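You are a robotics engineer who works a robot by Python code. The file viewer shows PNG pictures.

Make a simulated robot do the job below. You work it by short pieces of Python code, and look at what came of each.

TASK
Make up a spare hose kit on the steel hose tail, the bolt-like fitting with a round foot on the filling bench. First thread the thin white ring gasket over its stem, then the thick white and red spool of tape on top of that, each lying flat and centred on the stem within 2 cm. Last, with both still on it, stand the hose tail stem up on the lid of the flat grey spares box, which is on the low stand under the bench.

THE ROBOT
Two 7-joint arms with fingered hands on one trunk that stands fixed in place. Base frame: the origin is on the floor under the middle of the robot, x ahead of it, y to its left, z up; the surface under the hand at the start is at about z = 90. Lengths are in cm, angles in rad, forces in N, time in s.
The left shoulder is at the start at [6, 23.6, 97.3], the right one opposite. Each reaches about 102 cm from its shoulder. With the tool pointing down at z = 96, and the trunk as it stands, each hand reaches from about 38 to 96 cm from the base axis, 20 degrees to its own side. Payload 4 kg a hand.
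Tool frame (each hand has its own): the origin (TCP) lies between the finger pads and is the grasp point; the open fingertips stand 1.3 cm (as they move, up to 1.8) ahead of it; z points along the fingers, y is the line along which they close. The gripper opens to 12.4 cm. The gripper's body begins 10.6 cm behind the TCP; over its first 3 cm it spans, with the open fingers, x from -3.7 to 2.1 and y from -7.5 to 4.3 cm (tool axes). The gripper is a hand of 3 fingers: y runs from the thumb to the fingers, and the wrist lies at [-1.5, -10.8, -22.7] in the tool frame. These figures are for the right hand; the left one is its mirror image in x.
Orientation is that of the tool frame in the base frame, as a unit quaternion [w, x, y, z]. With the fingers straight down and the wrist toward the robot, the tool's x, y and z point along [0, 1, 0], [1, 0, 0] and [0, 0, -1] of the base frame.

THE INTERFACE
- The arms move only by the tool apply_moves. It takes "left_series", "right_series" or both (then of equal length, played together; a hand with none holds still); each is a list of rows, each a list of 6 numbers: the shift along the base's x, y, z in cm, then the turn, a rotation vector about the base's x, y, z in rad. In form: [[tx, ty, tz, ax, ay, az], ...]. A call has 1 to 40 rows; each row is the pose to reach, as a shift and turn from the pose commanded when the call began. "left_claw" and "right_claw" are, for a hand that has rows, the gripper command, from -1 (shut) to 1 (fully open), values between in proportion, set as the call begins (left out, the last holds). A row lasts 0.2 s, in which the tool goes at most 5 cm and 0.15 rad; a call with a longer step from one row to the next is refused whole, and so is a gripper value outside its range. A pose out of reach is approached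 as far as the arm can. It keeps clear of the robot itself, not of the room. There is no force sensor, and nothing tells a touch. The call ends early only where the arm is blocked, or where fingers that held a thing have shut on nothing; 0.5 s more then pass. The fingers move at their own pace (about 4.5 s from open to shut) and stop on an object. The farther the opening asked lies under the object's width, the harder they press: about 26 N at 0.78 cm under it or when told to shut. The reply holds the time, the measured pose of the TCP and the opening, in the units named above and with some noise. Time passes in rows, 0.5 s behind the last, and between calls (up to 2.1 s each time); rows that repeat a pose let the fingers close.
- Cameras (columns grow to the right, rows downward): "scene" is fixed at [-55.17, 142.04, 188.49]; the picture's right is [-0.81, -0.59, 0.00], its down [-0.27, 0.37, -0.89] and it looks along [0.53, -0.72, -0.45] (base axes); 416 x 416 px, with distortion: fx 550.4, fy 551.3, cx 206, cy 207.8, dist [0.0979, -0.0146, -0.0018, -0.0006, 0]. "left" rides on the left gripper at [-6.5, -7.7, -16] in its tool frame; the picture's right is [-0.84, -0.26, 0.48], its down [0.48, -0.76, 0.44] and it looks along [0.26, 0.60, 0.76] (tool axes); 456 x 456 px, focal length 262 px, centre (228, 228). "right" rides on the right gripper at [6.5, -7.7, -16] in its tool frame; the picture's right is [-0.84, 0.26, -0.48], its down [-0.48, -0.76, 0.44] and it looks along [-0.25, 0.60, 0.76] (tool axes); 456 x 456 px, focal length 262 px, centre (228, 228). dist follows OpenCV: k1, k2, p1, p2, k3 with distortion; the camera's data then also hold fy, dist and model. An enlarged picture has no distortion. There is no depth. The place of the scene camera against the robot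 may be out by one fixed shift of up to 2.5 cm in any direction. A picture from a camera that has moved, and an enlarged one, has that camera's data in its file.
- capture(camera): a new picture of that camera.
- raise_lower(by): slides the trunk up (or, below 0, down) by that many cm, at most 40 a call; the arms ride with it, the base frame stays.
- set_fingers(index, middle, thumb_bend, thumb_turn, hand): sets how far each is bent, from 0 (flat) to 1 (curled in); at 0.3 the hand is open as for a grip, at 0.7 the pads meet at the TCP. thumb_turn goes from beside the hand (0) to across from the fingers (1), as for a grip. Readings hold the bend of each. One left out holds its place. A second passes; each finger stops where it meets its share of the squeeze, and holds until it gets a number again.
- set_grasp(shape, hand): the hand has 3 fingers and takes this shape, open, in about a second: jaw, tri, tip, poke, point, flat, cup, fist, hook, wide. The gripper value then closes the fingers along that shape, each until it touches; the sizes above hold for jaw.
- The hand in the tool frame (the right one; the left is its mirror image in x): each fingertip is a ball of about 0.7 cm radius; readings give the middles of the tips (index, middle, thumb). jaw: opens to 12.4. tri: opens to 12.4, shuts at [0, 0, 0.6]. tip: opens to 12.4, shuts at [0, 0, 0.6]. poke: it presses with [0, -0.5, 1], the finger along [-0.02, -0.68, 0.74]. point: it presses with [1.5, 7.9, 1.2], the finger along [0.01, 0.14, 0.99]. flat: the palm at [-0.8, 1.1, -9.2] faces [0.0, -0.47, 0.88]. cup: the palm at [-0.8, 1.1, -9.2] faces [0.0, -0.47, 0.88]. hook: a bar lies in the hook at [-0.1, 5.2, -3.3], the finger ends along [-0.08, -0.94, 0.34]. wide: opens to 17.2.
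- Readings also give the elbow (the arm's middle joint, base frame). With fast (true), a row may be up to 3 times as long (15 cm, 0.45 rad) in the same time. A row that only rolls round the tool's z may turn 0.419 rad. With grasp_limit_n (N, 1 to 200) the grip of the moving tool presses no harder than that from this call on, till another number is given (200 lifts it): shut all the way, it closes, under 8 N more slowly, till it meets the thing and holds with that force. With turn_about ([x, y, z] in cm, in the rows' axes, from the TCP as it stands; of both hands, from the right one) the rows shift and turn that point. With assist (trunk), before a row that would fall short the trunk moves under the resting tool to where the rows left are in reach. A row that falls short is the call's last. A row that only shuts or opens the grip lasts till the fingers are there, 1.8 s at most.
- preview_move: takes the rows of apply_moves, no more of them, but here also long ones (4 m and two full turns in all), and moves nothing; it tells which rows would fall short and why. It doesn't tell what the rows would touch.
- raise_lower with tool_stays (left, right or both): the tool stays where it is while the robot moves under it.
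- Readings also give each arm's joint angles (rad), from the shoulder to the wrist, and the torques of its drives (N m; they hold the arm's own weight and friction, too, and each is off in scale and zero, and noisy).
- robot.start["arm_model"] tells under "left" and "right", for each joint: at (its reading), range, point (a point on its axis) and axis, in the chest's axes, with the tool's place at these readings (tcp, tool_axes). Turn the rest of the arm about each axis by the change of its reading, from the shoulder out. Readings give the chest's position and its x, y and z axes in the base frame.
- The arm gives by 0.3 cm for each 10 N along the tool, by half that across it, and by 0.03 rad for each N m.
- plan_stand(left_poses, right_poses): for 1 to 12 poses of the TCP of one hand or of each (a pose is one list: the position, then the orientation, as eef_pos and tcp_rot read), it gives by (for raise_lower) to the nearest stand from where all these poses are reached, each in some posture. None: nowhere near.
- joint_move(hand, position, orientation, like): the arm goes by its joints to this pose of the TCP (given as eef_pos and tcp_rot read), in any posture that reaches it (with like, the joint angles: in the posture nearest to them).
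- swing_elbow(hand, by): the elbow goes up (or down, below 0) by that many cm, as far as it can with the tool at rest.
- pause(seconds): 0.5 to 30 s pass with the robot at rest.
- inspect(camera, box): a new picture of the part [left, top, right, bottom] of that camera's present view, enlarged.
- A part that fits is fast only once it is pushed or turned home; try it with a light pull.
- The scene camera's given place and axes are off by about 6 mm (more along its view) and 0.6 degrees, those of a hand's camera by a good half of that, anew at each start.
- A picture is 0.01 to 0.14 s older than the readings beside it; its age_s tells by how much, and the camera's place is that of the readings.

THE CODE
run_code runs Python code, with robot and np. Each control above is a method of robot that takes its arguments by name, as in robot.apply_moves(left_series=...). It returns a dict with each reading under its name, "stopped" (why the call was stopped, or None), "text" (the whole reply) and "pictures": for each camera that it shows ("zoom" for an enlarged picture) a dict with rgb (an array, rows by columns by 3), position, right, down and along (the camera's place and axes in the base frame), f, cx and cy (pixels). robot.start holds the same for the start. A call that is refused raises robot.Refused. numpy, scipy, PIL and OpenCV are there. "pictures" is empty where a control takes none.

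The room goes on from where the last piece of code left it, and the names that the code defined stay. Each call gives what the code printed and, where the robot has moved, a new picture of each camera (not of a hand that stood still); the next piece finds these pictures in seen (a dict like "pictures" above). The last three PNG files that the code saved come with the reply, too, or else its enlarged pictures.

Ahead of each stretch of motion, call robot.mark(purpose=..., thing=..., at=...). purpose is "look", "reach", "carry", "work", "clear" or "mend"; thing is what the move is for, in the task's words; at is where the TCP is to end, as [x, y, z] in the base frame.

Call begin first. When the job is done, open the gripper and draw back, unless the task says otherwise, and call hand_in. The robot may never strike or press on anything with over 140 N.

Request:
begin()

```text
The code runs in /workdir/runs/start0.
t: 0.0
left_eef_pos: [66.98, 14.09, 117.44]
left_tcp_rot: [0.0, 0.707, 0.707, 0.0]
left_gripper_width: 12.36
left_shape: jaw
left_bend: [0.3, 0.3, 0.3, 0.98]
left_fingertips: [[-0.85, 6.91, 0.48], [0.9, 6.87, 0.56], [-0.01, -6.84, 0.16]]
left_joint angles: [-0.424, 0.351, -0.007, 1.281, -0.597, 1.065, 0.475]
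left_joint torques: [-6.07, -16.88, 2.67, -9.19, -0.47, -0.67, 0.04]
left_elbow: [21.84, 28.88, 133.56]
right_eef_pos: [65.47, -32.77, 118.14]
right_tcp_rot: [-0.001, 0.707, 0.707, -0.001]
right_gripper_width: 12.36
right_shape: jaw
right_bend: [0.3, 0.3, 0.3, 0.98]
right_fingertips: [[0.85, 6.87, 0.54], [-0.85, 6.96, 0.58], [-0.03, -6.9, 0.24]]
right_joint angles: [-0.122, 0.206, -0.024, 1.293, -0.393, 1.028, 0.079]
right_joint torques: [-5.76, -14.93, 3.83, -7.66, 0.21, -0.55, -0.37]
right_elbow: [17.64, -35.29, 133.65]
trunk travel left (down, up): [-33.6, 25.4]
chest position: [0.21, -0.09, 97.27]
chest axes: [[1.0, 0.0, -0.0019], [0.0, 1.0, 0.0004], [0.0019, -0.0004, 1.0]]
at 0 s; pictures: scene, right, left
```

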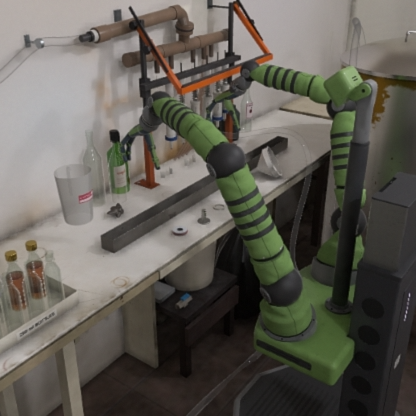

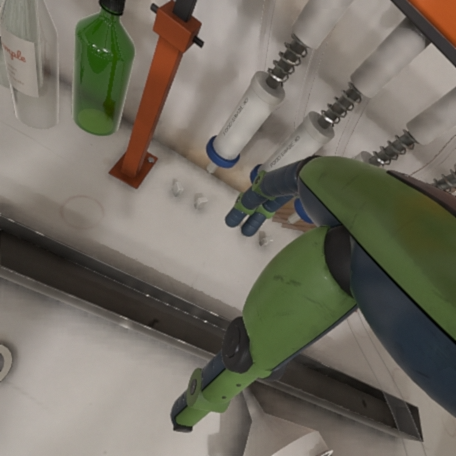

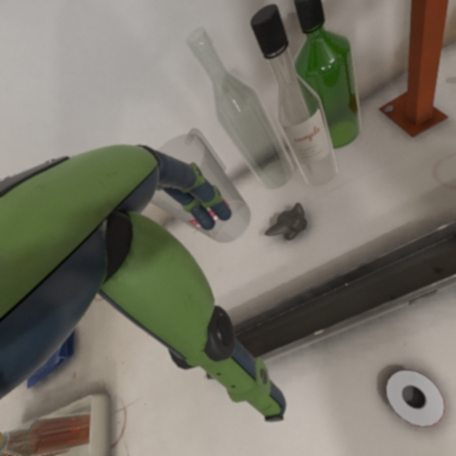

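```python
from PIL import Image
import json
print(robot.start.keys())
print(robot.start['arm_model'])
for k,p in robot.start['pictures'].items():
    print(k,{a:b for a,b in p.items() if a!='rgb'})
z1=robot.inspect(camera='scene',box=[155,185,245,255])
z2=robot.inspect(camera='scene',box=[130,240,260,370])
z3=robot.inspect(camera='scene',box=[0,0,416,416])
print({a:b for a,b in z1['pictures']['zoom'].items() if a!='rgb'}, z1['pictures']['zoom']['rgb'].shape)
```

```text
dict_keys(['stopped', 'text', 't', 'left_eef_pos', 'left_tcp_rot', 'left_gripper_width', 'left_shape', 'left_bend', 'left_fingertips', 'left_joint angles', 'left_joint torques', 'left_elbow', 'right_eef_pos', 'right_tcp_rot', 'right_gripper_width', 'right_shape', 'right_bend', 'right_fingertips', 'right_joint angles', 'right_joint torques', 'right_elbow', 'trunk travel left (down, up)', 'chest position', 'chest axes', 'pictures', 'arm_model'])
{'left': {'at': [-0.42359, 0.35099, -0.00768, 1.28072, -0.5976, 1.06395, 0.47525], 'range': [[-2.25147, 2.25147], [-1.46608, 2.05949], [-2.56563, 2.56563], [0.03491, 2.56563], [-2.86234, 2.86234], [-2.00713, 2.00713], [-3.00197, 3.00197]], 'point': [[5.85, 17.69, -16.13], [5.81, 23.59, 0.03], [9.53, 25.86, 11.14], [21.58, 29.27, 36.3], [32.64, 25.76, 41.0], [55.69, 15.66, 43.1], [59.92, 15.65, 37.53]], 'axis': [[-0.0018, 0.3432, 0.9393], [0.4117, 0.8562, -0.3121], [-0.3117, -0.1895, -0.9311], [0.4051, 0.8599, -0.3107], [-0.9127, 0.4, -0.0831], [0.3646, 0.8893, 0.276], [-0.6042, 0.0004, 0.7969]], 'slides': [False, False, False, False, False, False, False], 'tcp': [66.52, 14.13, 20.46], 'tool_axes': [[0.0, 1.0, -0.0005], [1.0, 0.0, 0.0029], [0.0029, -0.0005, -1.0]]}, 'right': {'at': [-0.122, 0.20612, -0.02443, 1.29259, -0.39287, 1.02713, 0.07889], 'range': [[-2.25147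, 2.25147], [-1.46608, 2.05949], [-2.56563, 2.56563], [0.03491, 2.56563], [-2.86234, 2.86234], [-2.00713, 2.00713], [-3.00197, 3.00197]], 'point': [[5.85, -17.63, -16.12], [5.81, -23.52, 0.05], [8.22, -27.24, 11.12], [17.65, -35.3, 36.34], [29.16, -35.85, 41.25], [54.22, -34.14, 43.85], [58.45, -34.15, 38.28]], 'axis': [[0.0018, 0.3426, -0.9395], [-0.1223, 0.9325, 0.3398], [0.2015, -0.3119, 0.9285], [-0.0986, 0.9367, 0.336], [0.9924, 0.0674, 0.1032], [-0.0627, 0.9969, -0.0479], [0.6041, -0.0003, -0.7969]], 'slides': [False, False, False, False, False, False, False], 'tcp': [65.04, -32.64, 21.21], 'tool_axes': [[0.0, 1.0, -0.0003], [1.0, 0.0, 0.0029], [0.0029, -0.0003, -1.0]]}}
scene {'position': array([-55.17, 142.04, 188.49]), 'right': array([-0.805 , -0.5933,  0.    ]), 'down': array([-0.2698,  0.366 , -0.8906]), 'along': array([ 0.5284, -0.7169, -0.4547]), 'f': 550.4, 'cx': 206.0, 'cy': 207.8, 'fy': 551.3, 'dist': array([ 0.0979, -0.0146, -0.0018, -0.0006,  0.    ]), 'model': 'radial', 'age_s': 0.039}
right {'position': array([ 57.81, -26.24, 134.23]), 'right': array([ 0.2569, -0.8375,  0.4824]), 'down': array([-0.7605, -0.4831, -0.4337]), 'along': array([ 0.5964, -0.2555, -0.761 ]), 'f': 262.5, 'cx': 228.0, 'cy': 228.0, 'age_s': 0.045}
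left {'position': array([ 59.3 ,   7.52, 133.36]), 'right': array([-0.2572, -0.8376, -0.4821]), 'down': array([-0.7603,  0.4833, -0.434 ]), 'along': array([ 0.5964,  0.2549, -0.7611]), 'f': 262.5, 'cx': 228.0, 'cy': 228.0, 'age_s': 0.034}
{'position': array([-55.17, 142.04, 188.49]), 'right': array([-0.805 , -0.5933,  0.    ]), 'down': array([-0.2698,  0.366 , -0.8906]), 'along': array([ 0.5284, -0.7169, -0.4547]), 'f': 2544.4, 'cx': 235.5, 'cy': 151.6, 'age_s': 0.039} (416, 416, 3)
at 0 s; pictures: 002_zoom.png, 003_zoom.png, 004_zoom.png
```

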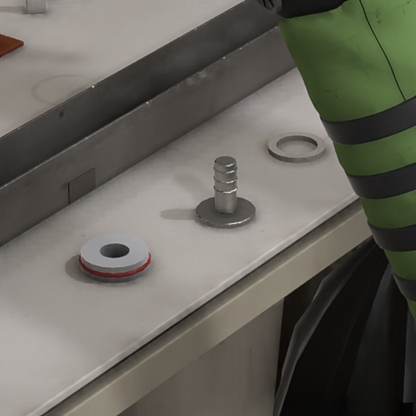

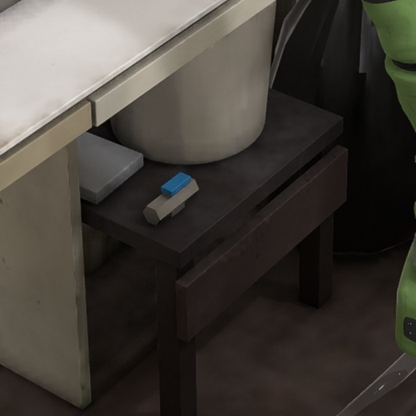

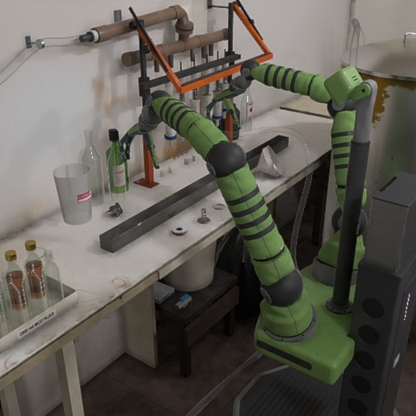

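```python
import cv2
from scipy.spatial.transform import Rotation as Rot
def ray(p,u,v):
    if 'dist' in p and p.get('dist') is not None:
        K=np.array([[p['f'],0,p['cx']],[0,p.get('fy',p['f']),p['cy']],[0,0,1]])
        x,y=cv2.undistortPoints(np.array([[[u,v]]],float),K,np.array(p['dist']))[0,0]
    else:
        x=(u-p['cx'])/p['f'];y=(v-p['cy'])/p.get('fy',p['f'])
    d=x*np.array(p['right'])+y*np.array(p['down'])+np.array(p['along'])
    return np.array(p['position'],float),d/np.linalg.norm(d)
def onz(p,u,v,z):
    o,d=ray(p,u,v);return o+d*(z-o[2])/d[2]
def proj(p,X):
    X=np.atleast_2d(np.array(X,float))-p['position']
    z=X@p['along'];x=X@p['right']/z;y=X@p['down']/z
    if p.get('dist') is not None:
        k1,k2,p1,p2,k3=p['dist'];r2=x*x+y*y;s=1+k1*r2+k2*r2**2+k3*r2**3
        x,y=x*s+2*p1*x*y+p2*(r2+2*x*x),y*s+p1*(r2+2*y*y)+2*p2*x*y
    return np.c_[x*p['f']+p['cx'],y*p.get('fy',p['f'])+p['cy']]
def tri(*rs):
    A=np.zeros((3,3));b=np.zeros(3)
    for o,d in rs:
        M=np.eye(3)-np.outer(d,d);A+=M;b+=M@o
    X=np.linalg.solve(A,b)
    return X,[float(np.linalg.norm(np.cross(X-o,d))) for o,d in rs]
def save(p,name,s=2):
    im=Image.fromarray(p['rgb'] if isinstance(p,dict) else p);im.resize((int(im.width*s),int(im.height*s)),Image.BICUBIC).save(name)
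def zoom(cam,box):
    return robot.inspect(camera=cam,box=[int(b) for b in box])['pictures']['zoom']
np.set_printoptions(precision=3,suppress=True)
S0=robot.start['pictures']
zl=zoom('left',[375,358,451,434])
zs=zoom('scene',[165,185,235,255])
zr=zoom('right',[0,325,76,401])
save(zl,'a.png');save(zs,'b.png');save(zr,'c.png')
print(zl['rgb'].shape,zs['rgb'].shape)
```

```text
(456, 456, 3) (416, 416, 3)
at 0 s; pictures: a.png, b.png, c.png
```

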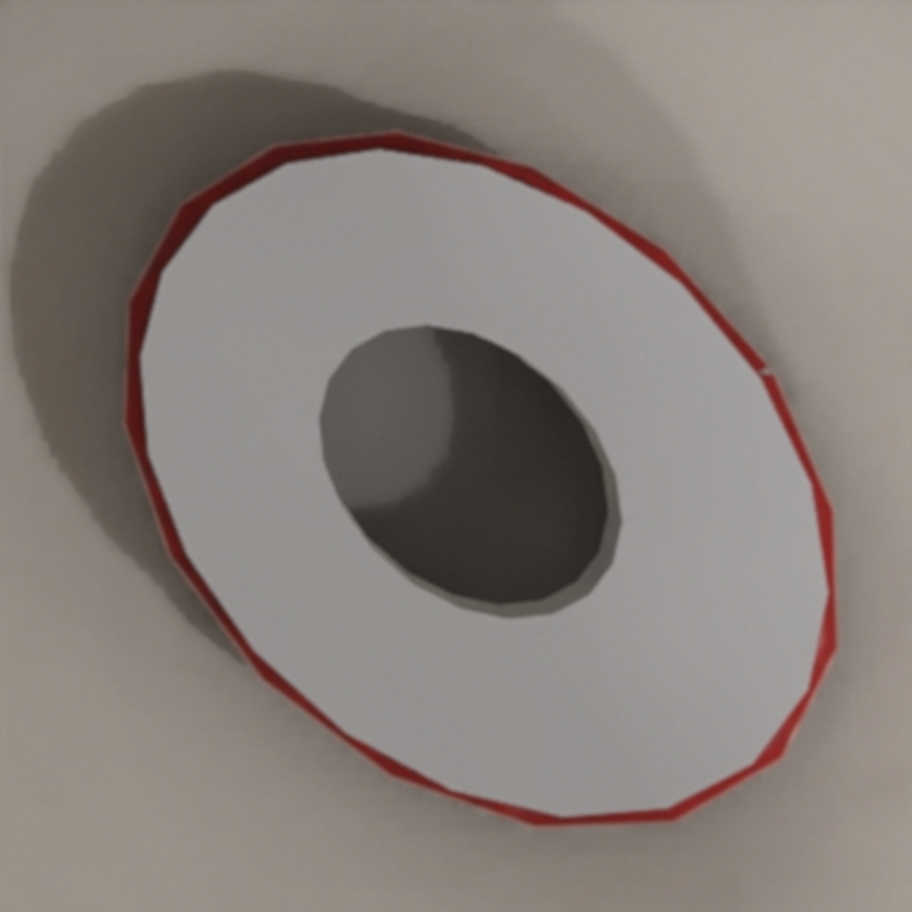

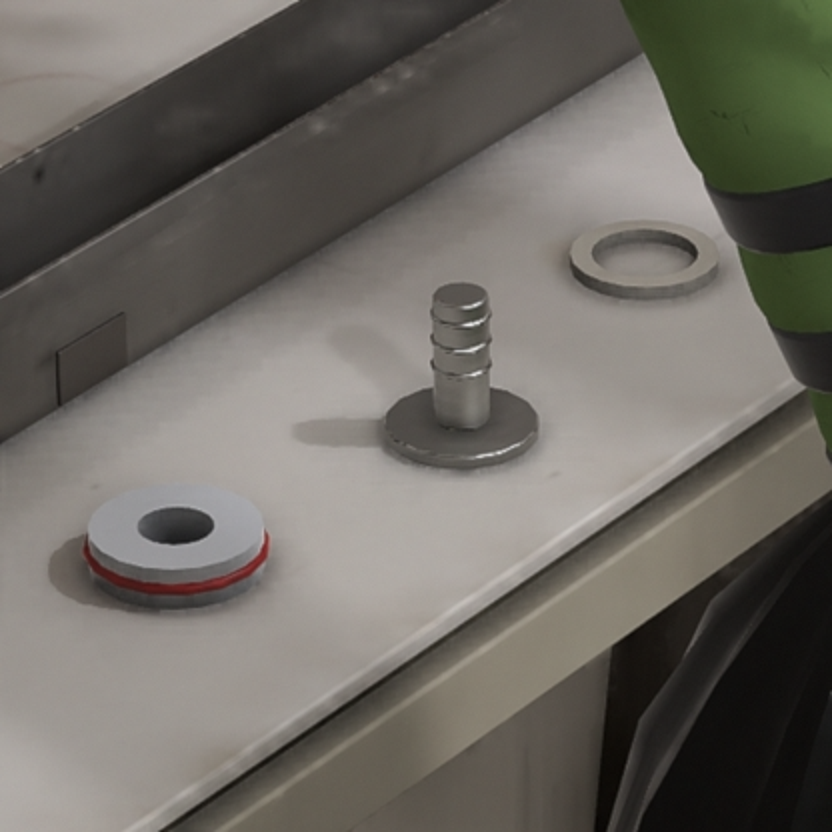

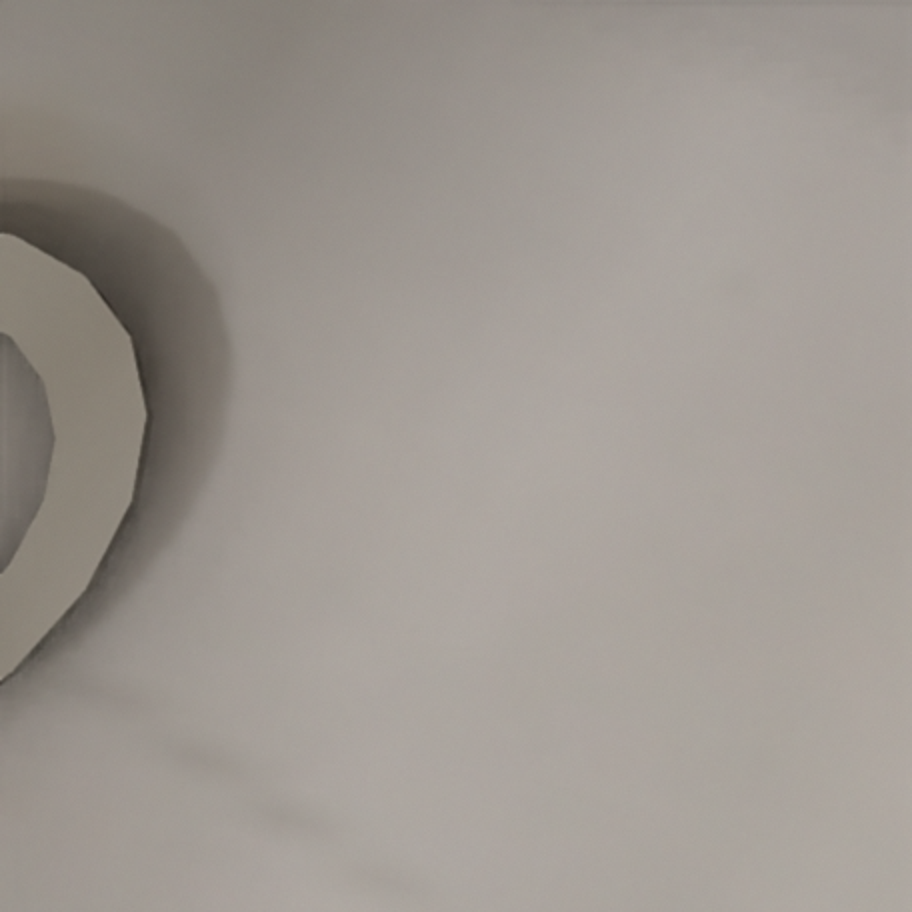

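```python
print(tri(ray(zl,471/2,471/2),ray(zs,176/2,525/2)))
for z in (90,91,92): print(z,onz(zl,471/2,471/2,z),onz(zs,176/2,525/2,z),onz(zs,461/2,422/2,z),onz(zs,644/2,253/2,z))
a=zoom('left',[372,80,452,160]);b=zoom('right',[95,125,175,205]);c=zoom('scene',[115,150,185,220])
save(a,'a.png');save(b,'b.png');save(c,'c.png')
```

```text
(array([56.78 ,  6.535, 90.111]), [0.17435346820797698, 0.17435346820795566])
90 [56.905  6.648 90.   ] [56.786  6.254 90.   ] [53.704 -4.297 90.   ] [ 55.855 -17.407  90.   ]
91 [56.96   6.668 91.   ] [55.65   7.633 91.   ] [52.598 -2.811 91.   ] [ 54.728 -15.788  91.   ]
92 [57.016  6.688 92.   ] [54.513  9.011 92.   ] [51.493 -1.325 92.   ] [ 53.601 -14.169  92.   ]
at 0 s; pictures: a.png, b.png, c.png
```

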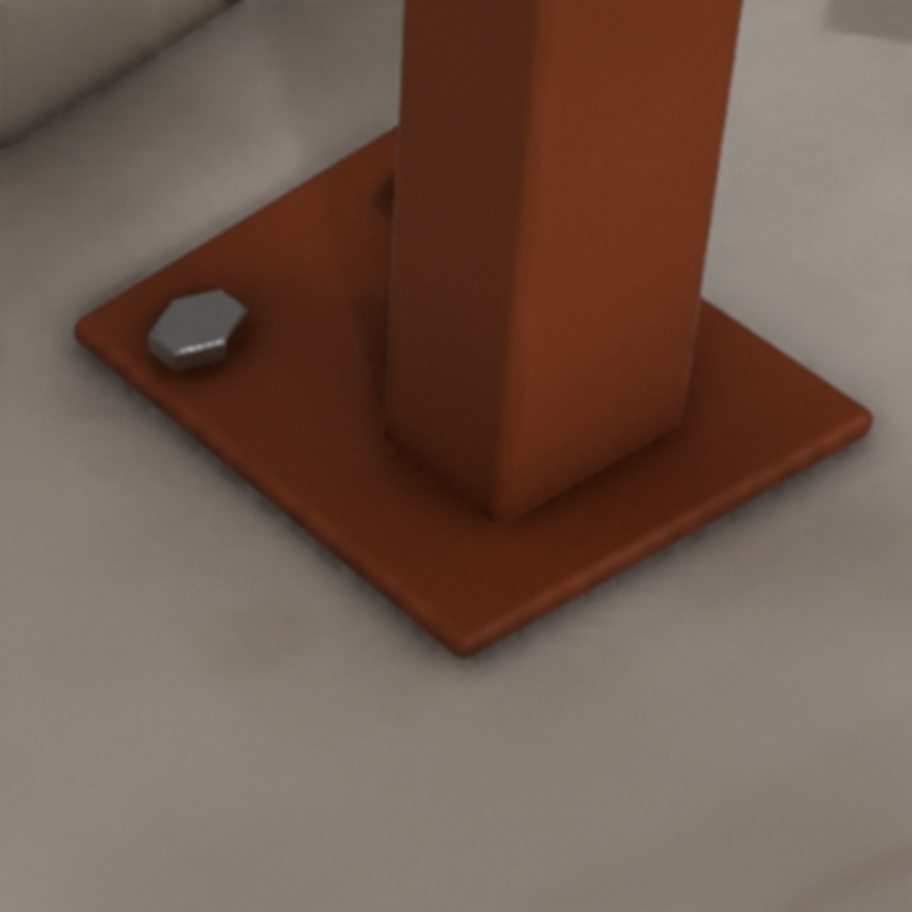

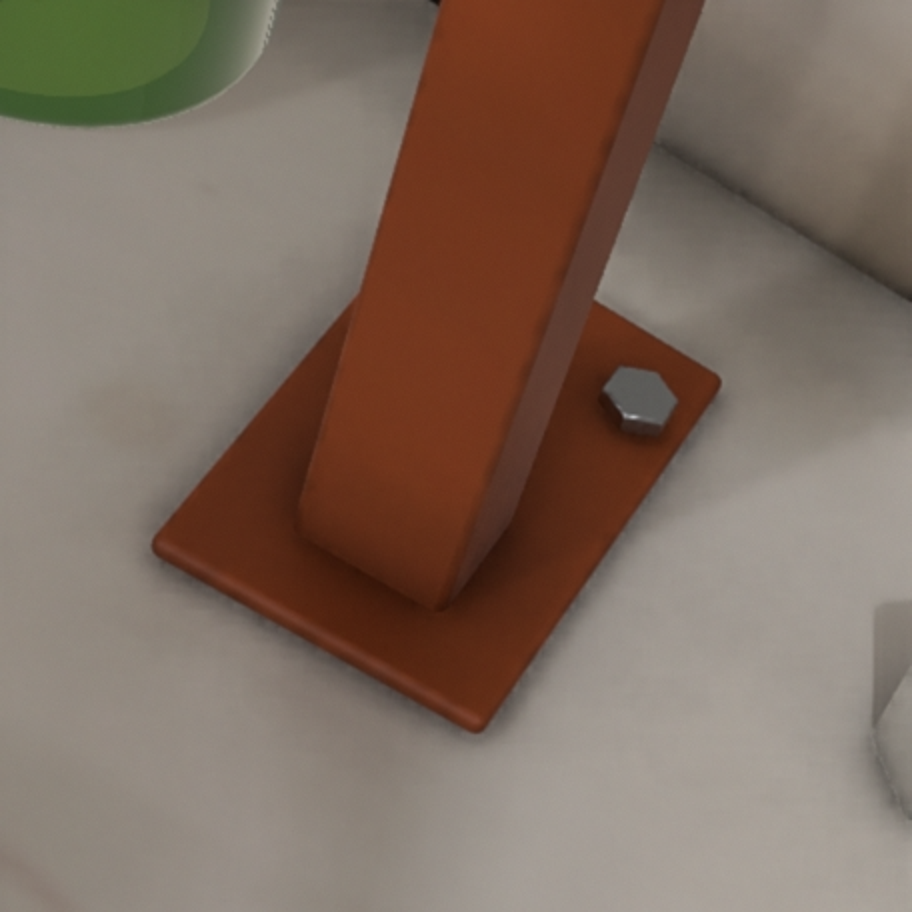

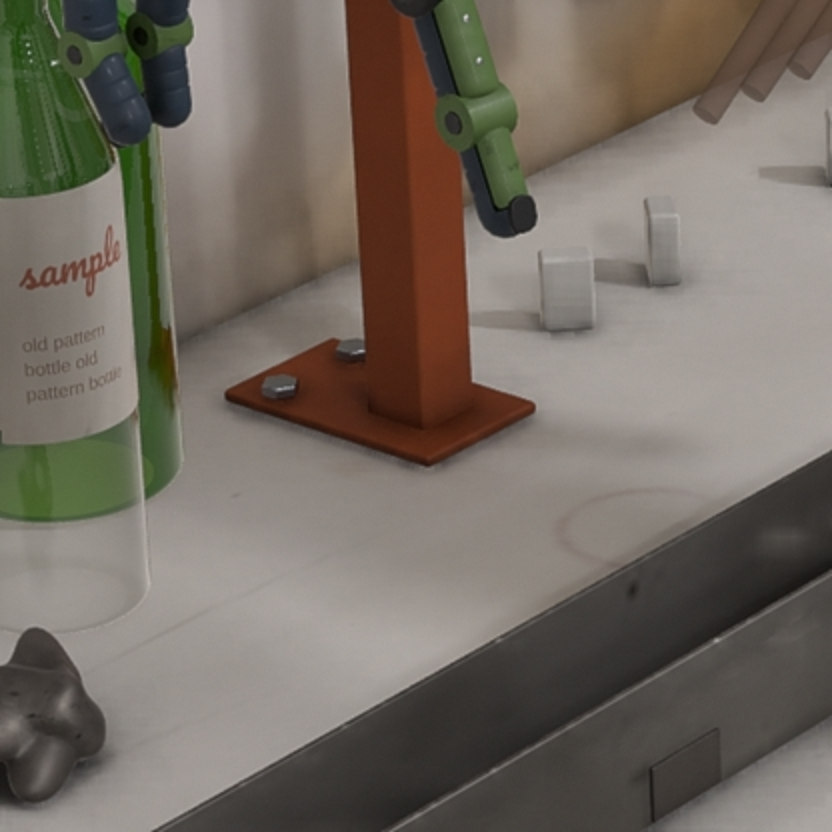

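```python
P1=tri(ray(a,464/2,650/2),ray(b,156/2,543/2));P2=tri(ray(a,869/2,418/2),ray(b,478/2,726/2))
print(P1,P2)
print(proj(c,[P1[0],P2[0]])*2, 'obs (428,460),(534,405)')
print(onz(c,428/2,460/2,P1[0][2]),onz(c,534/2,405/2,P2[0][2]))
def Rq(q): return Rot.from_quat([q[1],q[2],q[3],q[0]])
def tips(r,h): return np.array(r[h+'_eef_pos'])+Rq(r[h+'_tcp_rot']).apply(r[h+'_fingertips'])
print(tips(robot.start,'left'));print(proj(c,tips(robot.start,'left'))*2)
A0,B0,C0=a,b,c
d=zoom('scene',[190,80,260,150]);print(proj(d,tips(robot.start,'right'))*2)
e=zoom('scene',[140,260,210,330])
f=zoom('scene',[110,240,286,416])
save(d,'a.png');save(e,'b.png');save(f,'c.png')
```

```text
(array([ 89.597, -15.036,  90.529]), [0.2574671123183471, 0.2574671123183258]) (array([ 89.549, -20.792,  90.622]), [0.2969699491433838, 0.296969949143383])
[[426.048 425.323]
 [532.571 369.709]] obs (428,460),(534,405)
[ 87.611 -12.879  90.529] [ 87.508 -18.48   90.622]
[[ 73.89  13.24 116.96]
 [ 73.85  14.99 116.88]
 [ 60.14  14.08 117.28]]
[[147.795  66.135]
 [107.349  86.841]
 [482.158 171.601]]
[[206.359 493.083]
 [233.493 481.141]
 [556.945 554.392]]
at 0 s; pictures: a.png, b.png, c.png
```

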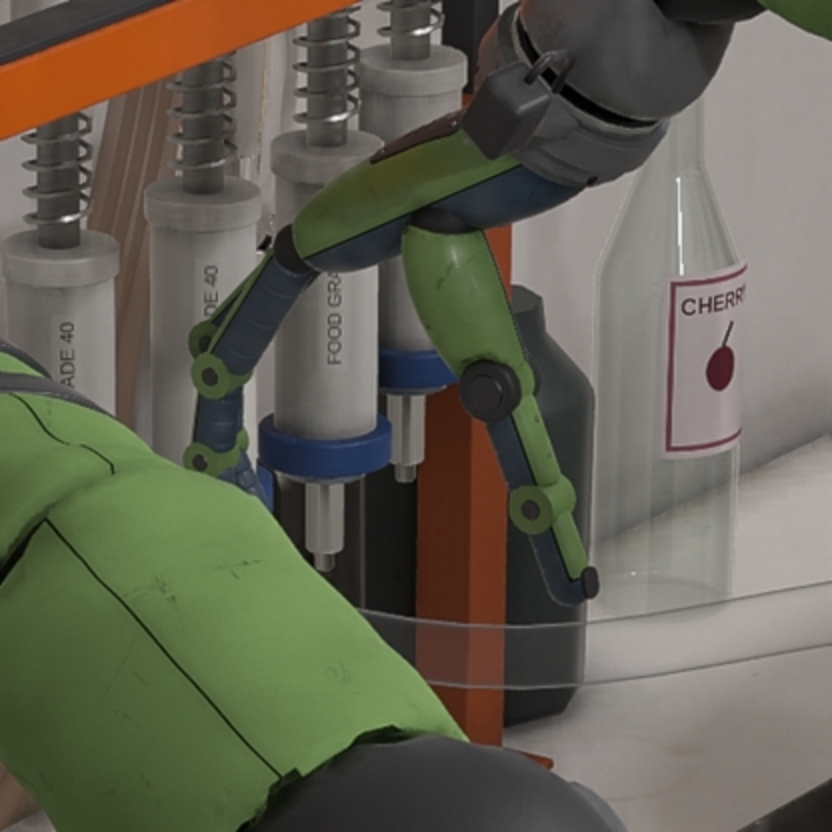

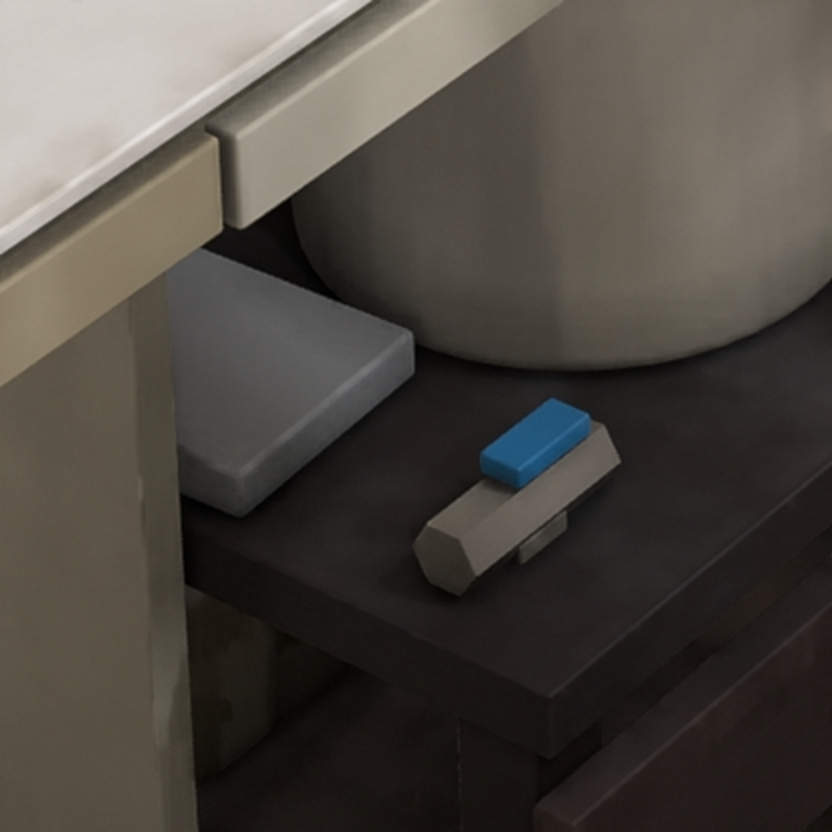

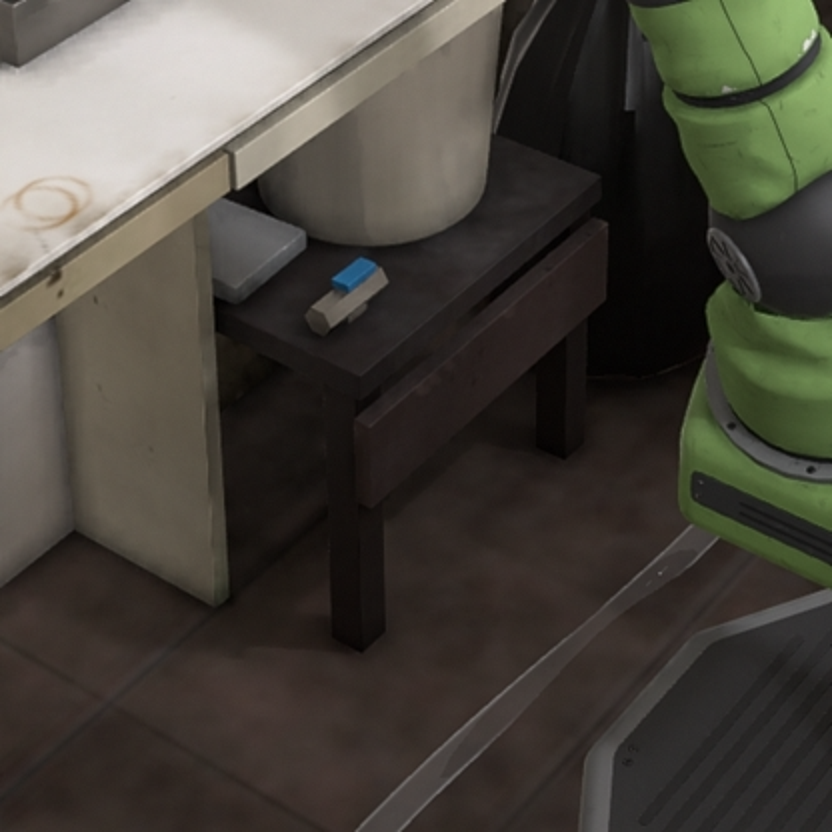

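```python
from scipy.optimize import least_squares
def adj(p,x):
    q=dict(p);R=Rot.from_rotvec(x[3:6])
    q['position']=np.array(p['position'])+x[:3]
    for k in('right','down','along'):q[k]=R.apply(p[k])
    return q
TL=tips(robot.start,'left');TR=tips(robot.start,'right')
def res(x):
    r=[((proj(adj(c,x),TL)-np.array([[168,106],[128,124],[503,214]])/2)/2).ravel(),
       ((proj(adj(d,x),TR[2])-np.array([[571,584]])/2)/2).ravel(),
       ((proj(adj(c,x),[P1[0],P2[0]])-np.array([[428,460],[534,405]])/2)/8).ravel(),
       x[:3]/1.5,x[3:]/0.008]
    return np.concatenate(r)
sx=least_squares(res,np.zeros(6)).x;print(sx,res(sx))
Z=adj(zs,sx)
print(tri(ray(zl,471/2,471/2),ray(Z,176/2,525/2)))
print('foot',onz(Z,461/2,422/2,90.6),'gasket',onz(Z,644/2,253/2,90.6))
print('edge',onz(Z,130/2,830/2,90),onz(Z,795/2,380/2,90))
print('trough',onz(Z,0,440/2,90),onz(Z,640/2,55/2,90))
def size(p,px,X): return px/p['f']*((np.array(X)-p['position'])@p['along'])
print('spool',size(Z,176/2,[57,6.6,91]),size(Z,77/2,[57,6.6,91]),'foot',size(Z,154/2,[54,-5,91]),'stem',size(Z,56/2,[54,-5,91]),size(Z,62/2,[54,-5,91]),'h',size(Z,(422-295)/2,[54,-5,93])/.89,'gasket',size(Z,148/2,[56,-17,91]),size(Z,106/2,[56,-17,91]),size(Z,13/2,[56,-17,91])/.89)
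F=adj(f,sx);E=adj(e,sx)
print('panel',onz(F,216/2,607/2,0),onz(F,230/2,598/2,0),onz(F,75/2,530/2,0))
print('leg',onz(F,361/2,652/2,0),onz(F,564/2,459/2,0))
for z in (40,42,44,46,48,50): print(z,onz(F,360/2,377/2,z),onz(F,601/2,177/2,z),onz(E,241/2,517/2,z),onz(E,414/2,372/2,z),onz(E,540/2,545/2,z))
```

```text
[ 1.006  0.238  1.014  0.001 -0.001 -0.003] [-0.212 -0.205 -0.255  0.559  0.051 -0.683  0.045  0.442  0.798 -0.185
  0.79  -0.275  0.67   0.159  0.676  0.15  -0.179 -0.364]
(array([57.05 ,  6.735, 91.385]), [0.09040294271977459, 0.09040294271977185])
foot [54.858 -4.843 90.6  ] gasket [ 56.965 -17.991  90.6  ]
edge [48.59  19.618 90.   ] [ 48.475 -14.393  90.   ]
trough [66.669  3.863 90.   ] [ 66.725 -31.69   90.   ]
spool 5.39834254340684 2.3617748627404924 foot 4.882270191418569 stem 1.7753709786976613 1.9655892978438394 h 4.504090153280702 gasket 4.910651782099064 3.517088438530411 0.48465284821809773
panel [85.026 -6.176 -0.   ] [84.717 -8.005  0.   ] [104.617  -6.062   0.   ]
leg [69.184 -9.924  0.   ] [ 69.127 -46.009   0.   ]
40 [64.293 -4.687 40.   ] [ 64.277 -44.277  40.   ] [80.293 -6.351 40.   ] [ 80.877 -17.333  40.   ] [ 70.18  -11.602  40.   ]
42 [62.708 -2.721 42.   ] [ 62.692 -41.782  42.   ] [78.495 -4.362 42.   ] [ 79.07  -15.198  42.   ] [68.517 -9.544 42.   ]
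44 [61.124 -0.755 44.   ] [ 61.108 -39.286  44.   ] [76.696 -2.374 44.   ] [ 77.264 -13.063  44.   ] [66.853 -7.485 44.   ]
46 [59.539  1.211 46.   ] [ 59.523 -36.791  46.   ] [74.897 -0.386 46.   ] [ 75.457 -10.927  46.   ] [65.19  -5.427 46.   ]
48 [57.954  3.177 48.   ] [ 57.939 -34.295  48.   ] [73.099  1.603 48.   ] [73.651 -8.792 48.   ] [63.526 -3.368 48.   ]
50 [56.37   5.143 50.   ] [ 56.354 -31.799  50.   ] [71.3    3.591 50.   ] [71.844 -6.657 50.   ] [61.863 -1.31  50.   ]
at 0 s; pictures: none, as the robot has not moved
```

```python
for z in (35,36,37):
    pts=np.array([onz(F,u/2,v/2,z) for u,v in [(262,203),(280,225),(320,241),(365,246),(410,241),(455,224),(481,200)]])
    Am=np.c_[2*pts[:,:2],np.ones(len(pts))];s=np.linalg.lstsq(Am,(pts[:,:2]**2).sum(1),rcond=None)[0]
    print(z,'bucket',s[:2],np.sqrt(s[2]+s[0]**2+s[1]**2),'box',onz(E,241/2,517/2,z),onz(E,414/2,372/2,z),onz(E,200/2,248/2,z+2),'corner',onz(F,360/2,377/2,z))
QD=[0,0.7071,0.7071,0]
for x in (86,89,92,95):
    print(x,robot.plan_stand(right_poses=[[x,-16,42]+QD])['text'])
g=zoom('scene',[200,130,350,280]);save(g,'a.png')
g2=zoom('scene',[230,180,416,366]);save(g2,'b.png')
g3=zoom('scene',[105,70,215,180]);save(g3,'c.png')
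```

```text
35 bucket [ 87.623 -36.158] 12.129733163115976 box [ 84.79  -11.321  35.   ] [ 85.393 -22.671  35.   ] [ 96.026 -22.059  37.   ] corner [68.255 -9.602 35.   ]
36 bucket [ 86.706 -35.003] 12.051225574088956 box [ 83.891 -10.327  36.   ] [ 84.49  -21.603  36.   ] [ 95.042 -20.982  38.   ] corner [67.462 -8.619 36.   ]
37 bucket [ 85.788 -33.848] 11.972717985063111 box [82.992 -9.333 37.   ] [ 83.587 -20.536  37.   ] [ 94.057 -19.904  39.   ] corner [66.67  -7.636 37.   ]
86 by: -30.0
89 by: -30.0
92 by: None
95 by: None
at 0 s; pictures: scene, a.png, b.png, c.png
```

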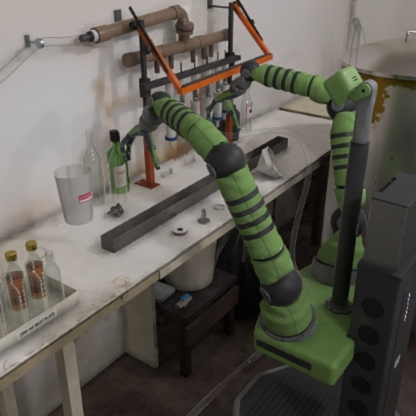

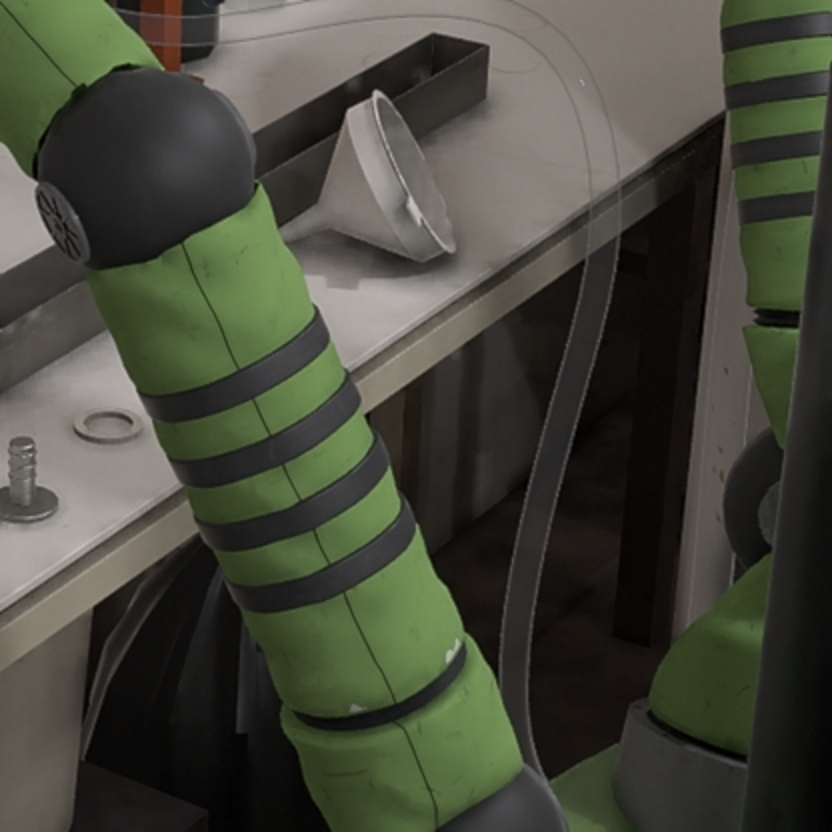

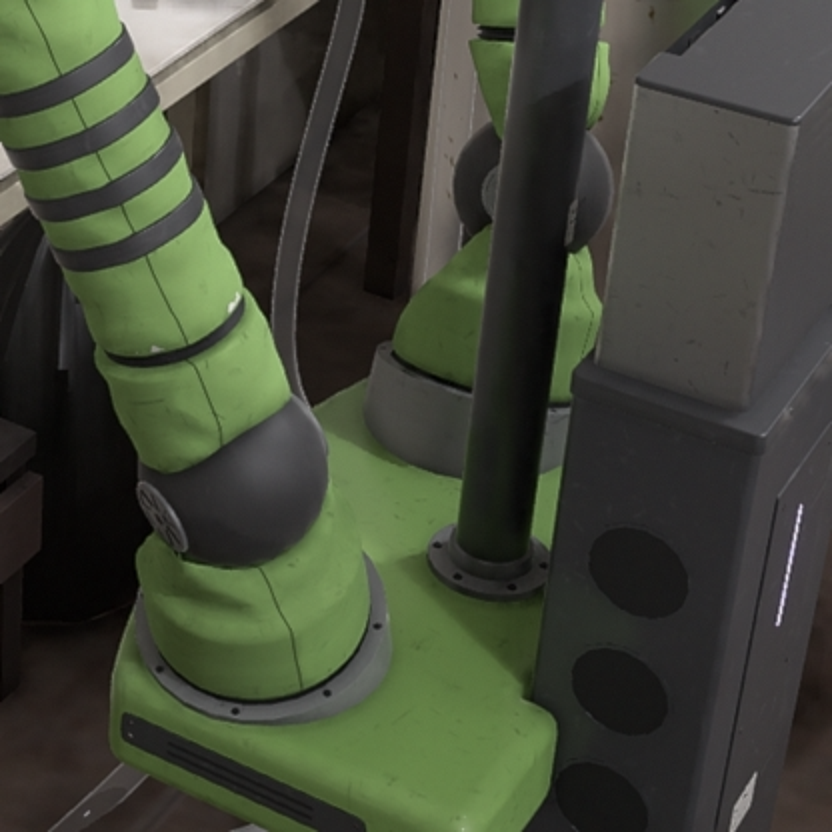

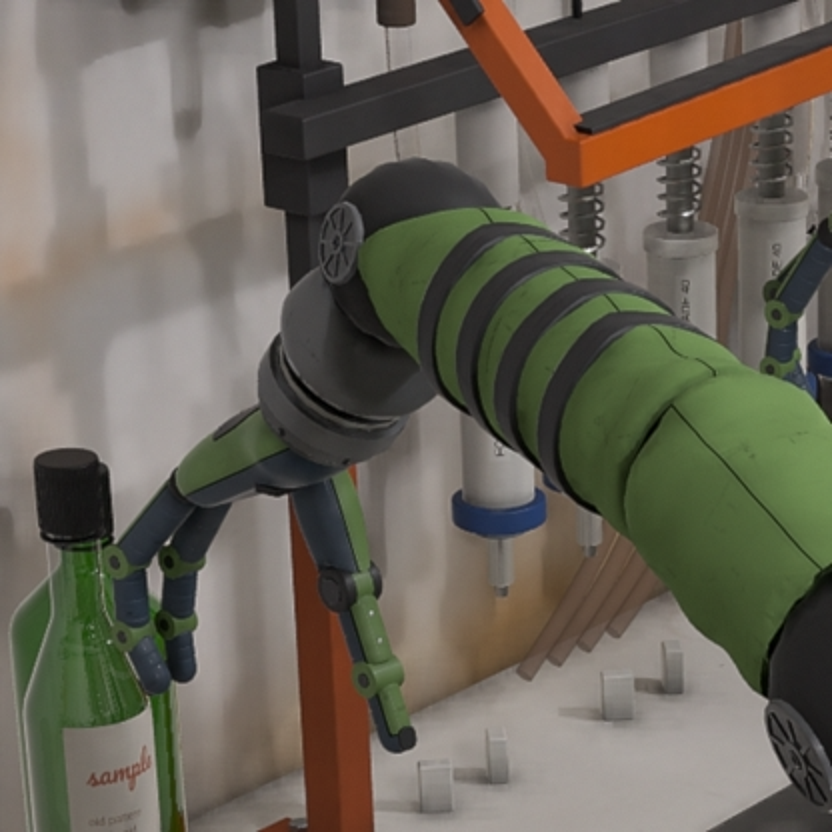

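```python
from scipy.spatial.transform import Slerp
from scipy.interpolate import CubicSpline, PchipInterpolator
RD=Rq([0,2**-.5,2**-.5,0])
cmd={h:[np.array(robot.start[h+'_eef_pos']),RD] for h in('left','right')}
last=robot.start
def path(h,pts,R=None,n=None,v=3.0):
    p0,R0=cmd[h];R=R0 if R is None else R
    P=np.vstack([p0]+[np.array(p,float) for p in pts])
    s=np.r_[0,np.cumsum(np.linalg.norm(np.diff(P,axis=0),axis=1)+1e-6)]
    rv=(R*R0.inv()).as_rotvec()
    if n is None: n=int(max(2,np.ceil(1.5*s[-1]/v),np.ceil(1.5*np.linalg.norm(rv)/0.12)))
    t=np.arange(1,n+1)/n;u=3*t*t-2*t**3
    Q=PchipInterpolator(s/s[-1],P)(u)
    return np.c_[Q-p0,np.outer(u,rv)],P[-1],R
def rep(r,h):
    R=Rq(r[h+'_tcp_rot'])
    print(h,'t',r.get('t'),'stopped',r['stopped'],'pos',r[h+'_eef_pos'],'cmd',cmd[h][0],'rot err',(R*cmd[h][1].inv()).as_rotvec(),'w',r[h+'_gripper_width'])
    print('  tips',r[h+'_fingertips'],'bend',r[h+'_bend'],'elbow',r[h+'_elbow']);print('  q',r[h+'_joint angles'],'tau',r[h+'_joint torques'],'chest',r['chest position'])
def go(h,pts,R=None,claw=None,n=None,v=3.0,hold=0,**kw):
    global last
    rows,p,R=path(h,pts,R,n,v)
    rows=np.vstack([rows]+[rows[-1:]]*hold)
    k={h+'_series':rows.tolist()}
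    if claw is not None:k[h+'_claw']=float(claw)
    last=robot.apply_moves(**k,**kw)
    cmd[h]=[p,R]
    rep(last,h)
    if last['stopped']: print(last['text'])
    return last
def cl(w): return w/12.4*2-1
robot.mark(purpose='reach',thing='thin white ring gasket',at=[57,-18,91.7])
r=go('right',[[59,-21.5,106],[57,-18,97]],claw=cl(6.6))
print(r['text'])
```

```text
right t 4.1 stopped None pos [56.96, -18.0, 97.25] cmd [ 57. -18.  97.] rot err [0.    0.003 0.   ] w 6.48
  tips [[0.76, 4.0, 0.47], [-0.89, 4.02, 0.52], [-0.04, -4.0, 0.65]] bend [0.49, 0.49, 0.5, 1.0] elbow [15.07, -34.24, 134.84]
  q [-0.314, 0.14, -0.033, 2.068, -0.948, 0.553, 0.899] tau [-4.59, -11.82, 3.98, -7.17, 0.02, -0.22, -0.43] chest [0.18, -0.07, 97.27]
t: 4.1
left_eef_pos: [66.95, 14.09, 117.46]
left_tcp_rot: [0.0, 0.707, 0.707, 0.0]
left_gripper_width: 12.36
left_shape: jaw
left_bend: [0.3, 0.3, 0.3, 0.98]
left_fingertips: [[-0.85, 6.91, 0.48], [0.9, 6.87, 0.56], [-0.01, -6.84, 0.16]]
left_joint angles: [-0.424, 0.353, -0.007, 1.279, -0.597, 1.066, 0.475]
left_joint torques: [-5.79, -16.65, 2.78, -9.33, -0.52, -0.63, 0.09]
left_elbow: [22.06, 29.48, 133.46]
right_eef_pos: [56.96, -18.0, 97.25]
right_tcp_rot: [-0.001, 0.707, 0.707, -0.001]
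right_gripper_width: 6.48
right_shape: jaw
right_bend: [0.49, 0.49, 0.5, 1.0]
right_fingertips: [[0.76, 4.0, 0.47], [-0.89, 4.02, 0.52], [-0.04, -4.0, 0.65]]
right_joint angles: [-0.314, 0.14, -0.033, 2.068, -0.948, 0.553, 0.899]
right_joint torques: [-4.59, -11.82, 3.98, -7.17, 0.02, -0.22, -0.43]
right_elbow: [15.07, -34.24, 134.84]
right joints allow a turn about the tool's z of: [3.316, -0.175]
trunk travel left (down, up): [-33.6, 25.4]
chest position: [0.18, -0.07, 97.27]
chest axes: [[1.0, 0.0, -0.0017], [0.0, 1.0, 0.0002], [0.0017, -0.0002, 1.0]]
at 4 s; pictures: scene, right
```

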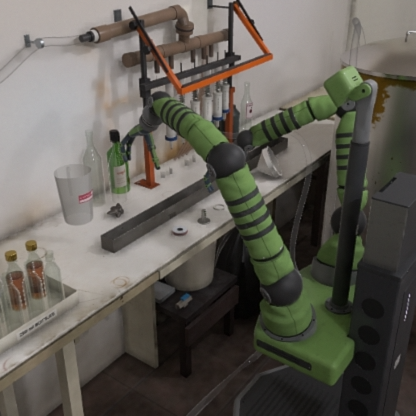

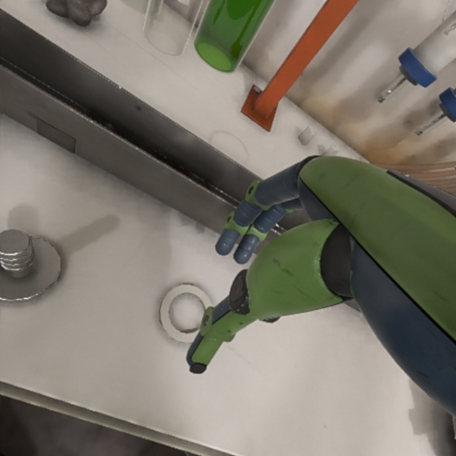

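```python
r1=r;R1=seen['right']
a=zoom('right',[148,275,228,355]);b=zoom('right',[0,225,80,305]);c=zoom('scene',[170,165,240,235])
save(a,'a.png');save(b,'b.png');save(c,'c.png')
print(proj(adj(c,sx),tips(r,'right'))*2)
print(proj(R1,tips(r,'right')))
```

```text
[[474.819 300.867]
 [503.281 285.021]
 [687.712 358.204]]
[[227.805 242.433]
 [244.433 251.918]
 [204.593 349.508]]
at 4 s; pictures: a.png, b.png, c.png
```

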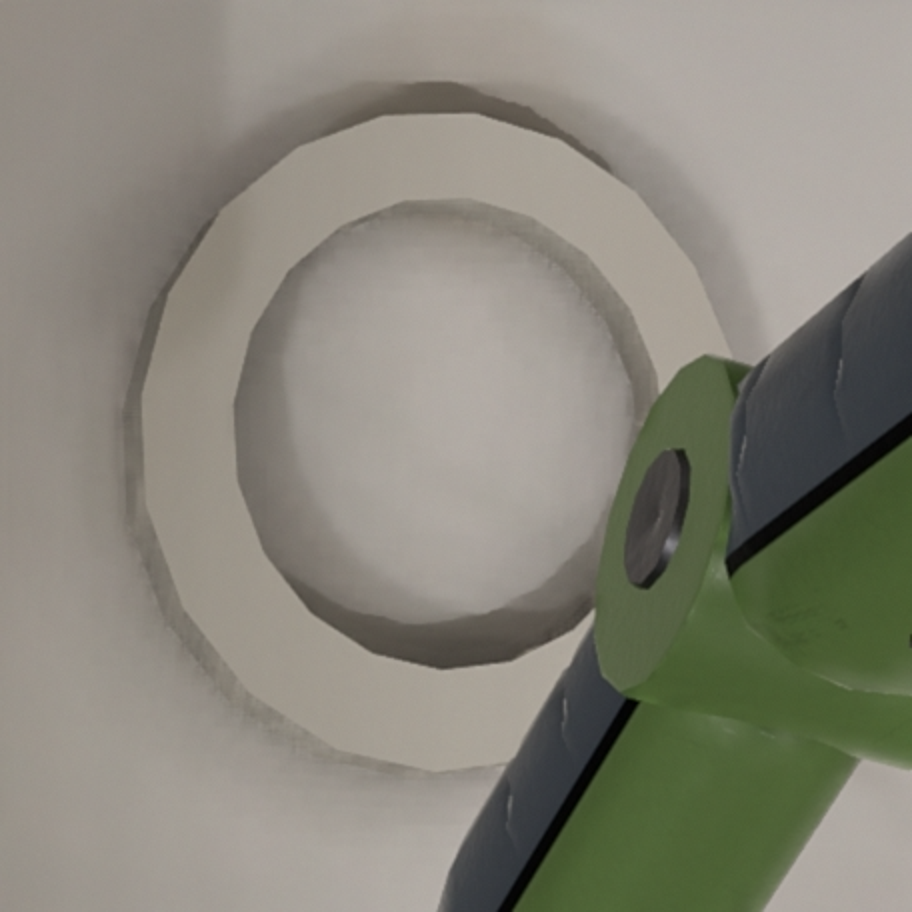

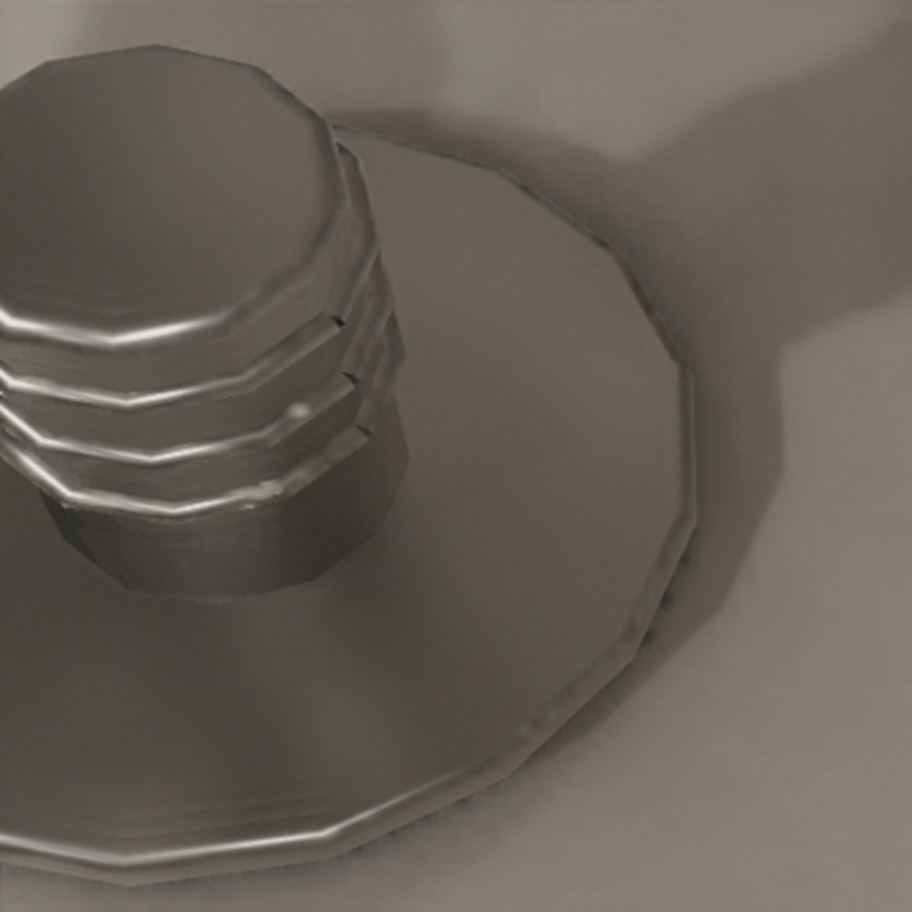

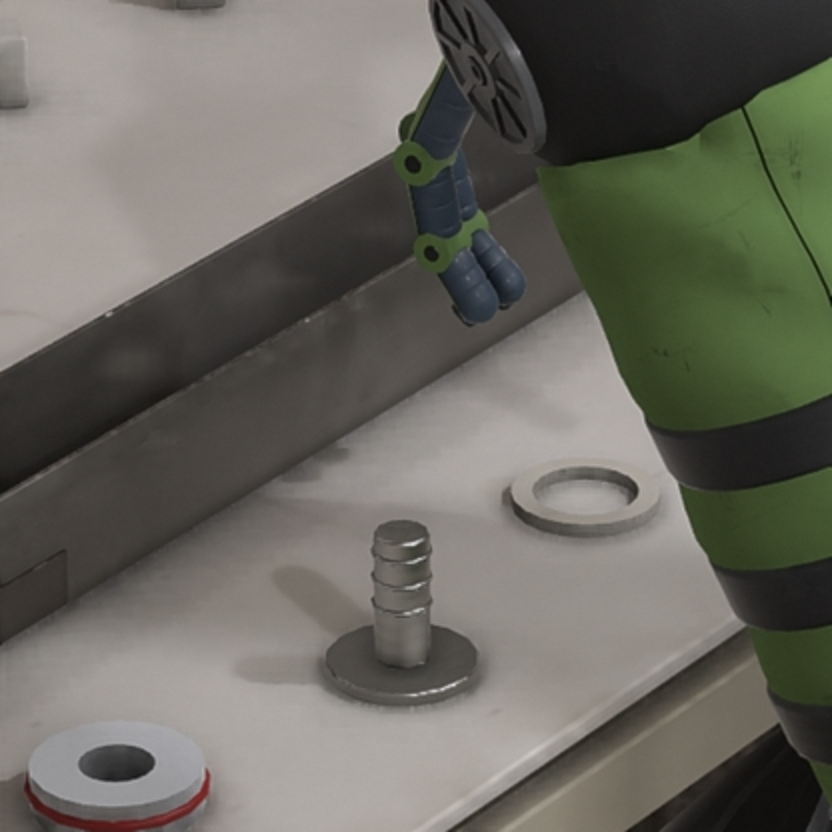

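```python
def circ(p,uv,z,s=2):
    pts=np.array([onz(p,u/s,v/s,z) for u,v in uv])
    Am=np.c_[2*pts[:,:2],np.ones(len(pts))];k=np.linalg.lstsq(Am,(pts[:,:2]**2).sum(1),rcond=None)[0]
    R=np.sqrt(k[2]+k[0]**2+k[1]**2)
    return np.r_[k[:2],z],R,np.std(np.linalg.norm(pts[:,:2]-k[:2],axis=1))
gout=[(393,115),(477,113),(560,140),(637,193),(697,270),(297,148),(220,211),(168,292),(143,402),(146,510),(183,611),(248,692),(335,749),(435,771)]
gin=[(472,198),(410,200),(343,223),(289,270),(253,327),(234,402),(238,480),(267,557),(312,614),(372,653),(442,668),(512,660),(575,627)]
C=adj(c,sx)
for z in (90.3,90.5,90.7):
    print(circ(a,gout,z),circ(a,gin,z),onz(C,586/2,490/2,z), circ(zr,[(8,233),(84,274),(131,337),(147,414),(132,499),(88,587)],z))
G=circ(a,gout,90.5)[0]
print(tri((a['position'],(G-a['position'])/np.linalg.norm(G-a['position'])),ray(C,586/2,490/2)))
print('top',tri(ray(b,135/2,190/2),ray(C,401.5/2,532/2)))
print('foot',circ(b,[(340,127),(503,170),(622,253),(692,372),(696,520),(640,655),(513,775),(335,855),(128,882)],90.35),onz(C,402/2,660/2,90.5))
print(circ(b,[(48,62),(155,45),(258,66),(325,120),(340,195),(300,265),(220,322),(112,342),(10,322)],95))
```

```text
(array([ 56.674, -17.992,  90.3  ]), np.float64(2.5207722590815353), np.float64(0.007296276521197269)) (array([ 56.68 , -17.989,  90.3  ]), np.float64(1.8049202701381963), np.float64(0.003973247534403194)) [ 57.278 -18.513  90.3  ] (array([ 56.469, -18.103,  90.3  ]), np.float64(2.515341794567622), np.float64(0.002430506194644665))
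(array([ 56.61 , -17.935,  90.5  ]), np.float64(2.498871544406139), np.float64(0.007232885760803954)) (array([ 56.616, -17.931,  90.5  ]), np.float64(1.7892389471994694), np.float64(0.003938727573201364)) [ 57.054 -18.189  90.5  ] (array([ 56.475, -18.14 ,  90.5  ]), np.float64(2.503890204333621), np.float64(0.002419440835235481))
(array([ 56.545, -17.877,  90.7  ]), np.float64(2.476970829731658), np.float64(0.007169495000411598)) (array([ 56.551, -17.874,  90.7  ]), np.float64(1.7735576242632345), np.float64(0.003904207611998612)) [ 56.829 -17.864  90.7  ] (array([ 56.481, -18.177,  90.7  ]), np.float64(2.4924386141021797), np.float64(0.0024083754758239583))
(array([ 56.635, -17.8  ,  90.763]), [0.12378845500036043, 0.1237884550003567])
top (array([54.739, -4.917, 95.084]), [0.14657129423794119, 0.1465712942379243])
foot (array([54.594, -4.978, 90.35 ]), np.float64(2.5126325282800988), np.float64(0.01471756438596637)) [54.931 -4.952 90.5  ]
(array([54.632, -4.972, 95.   ]), np.float64(0.8409126768540633), np.float64(0.007950056596131455))
at 4 s; pictures: none, as the robot has not moved
```

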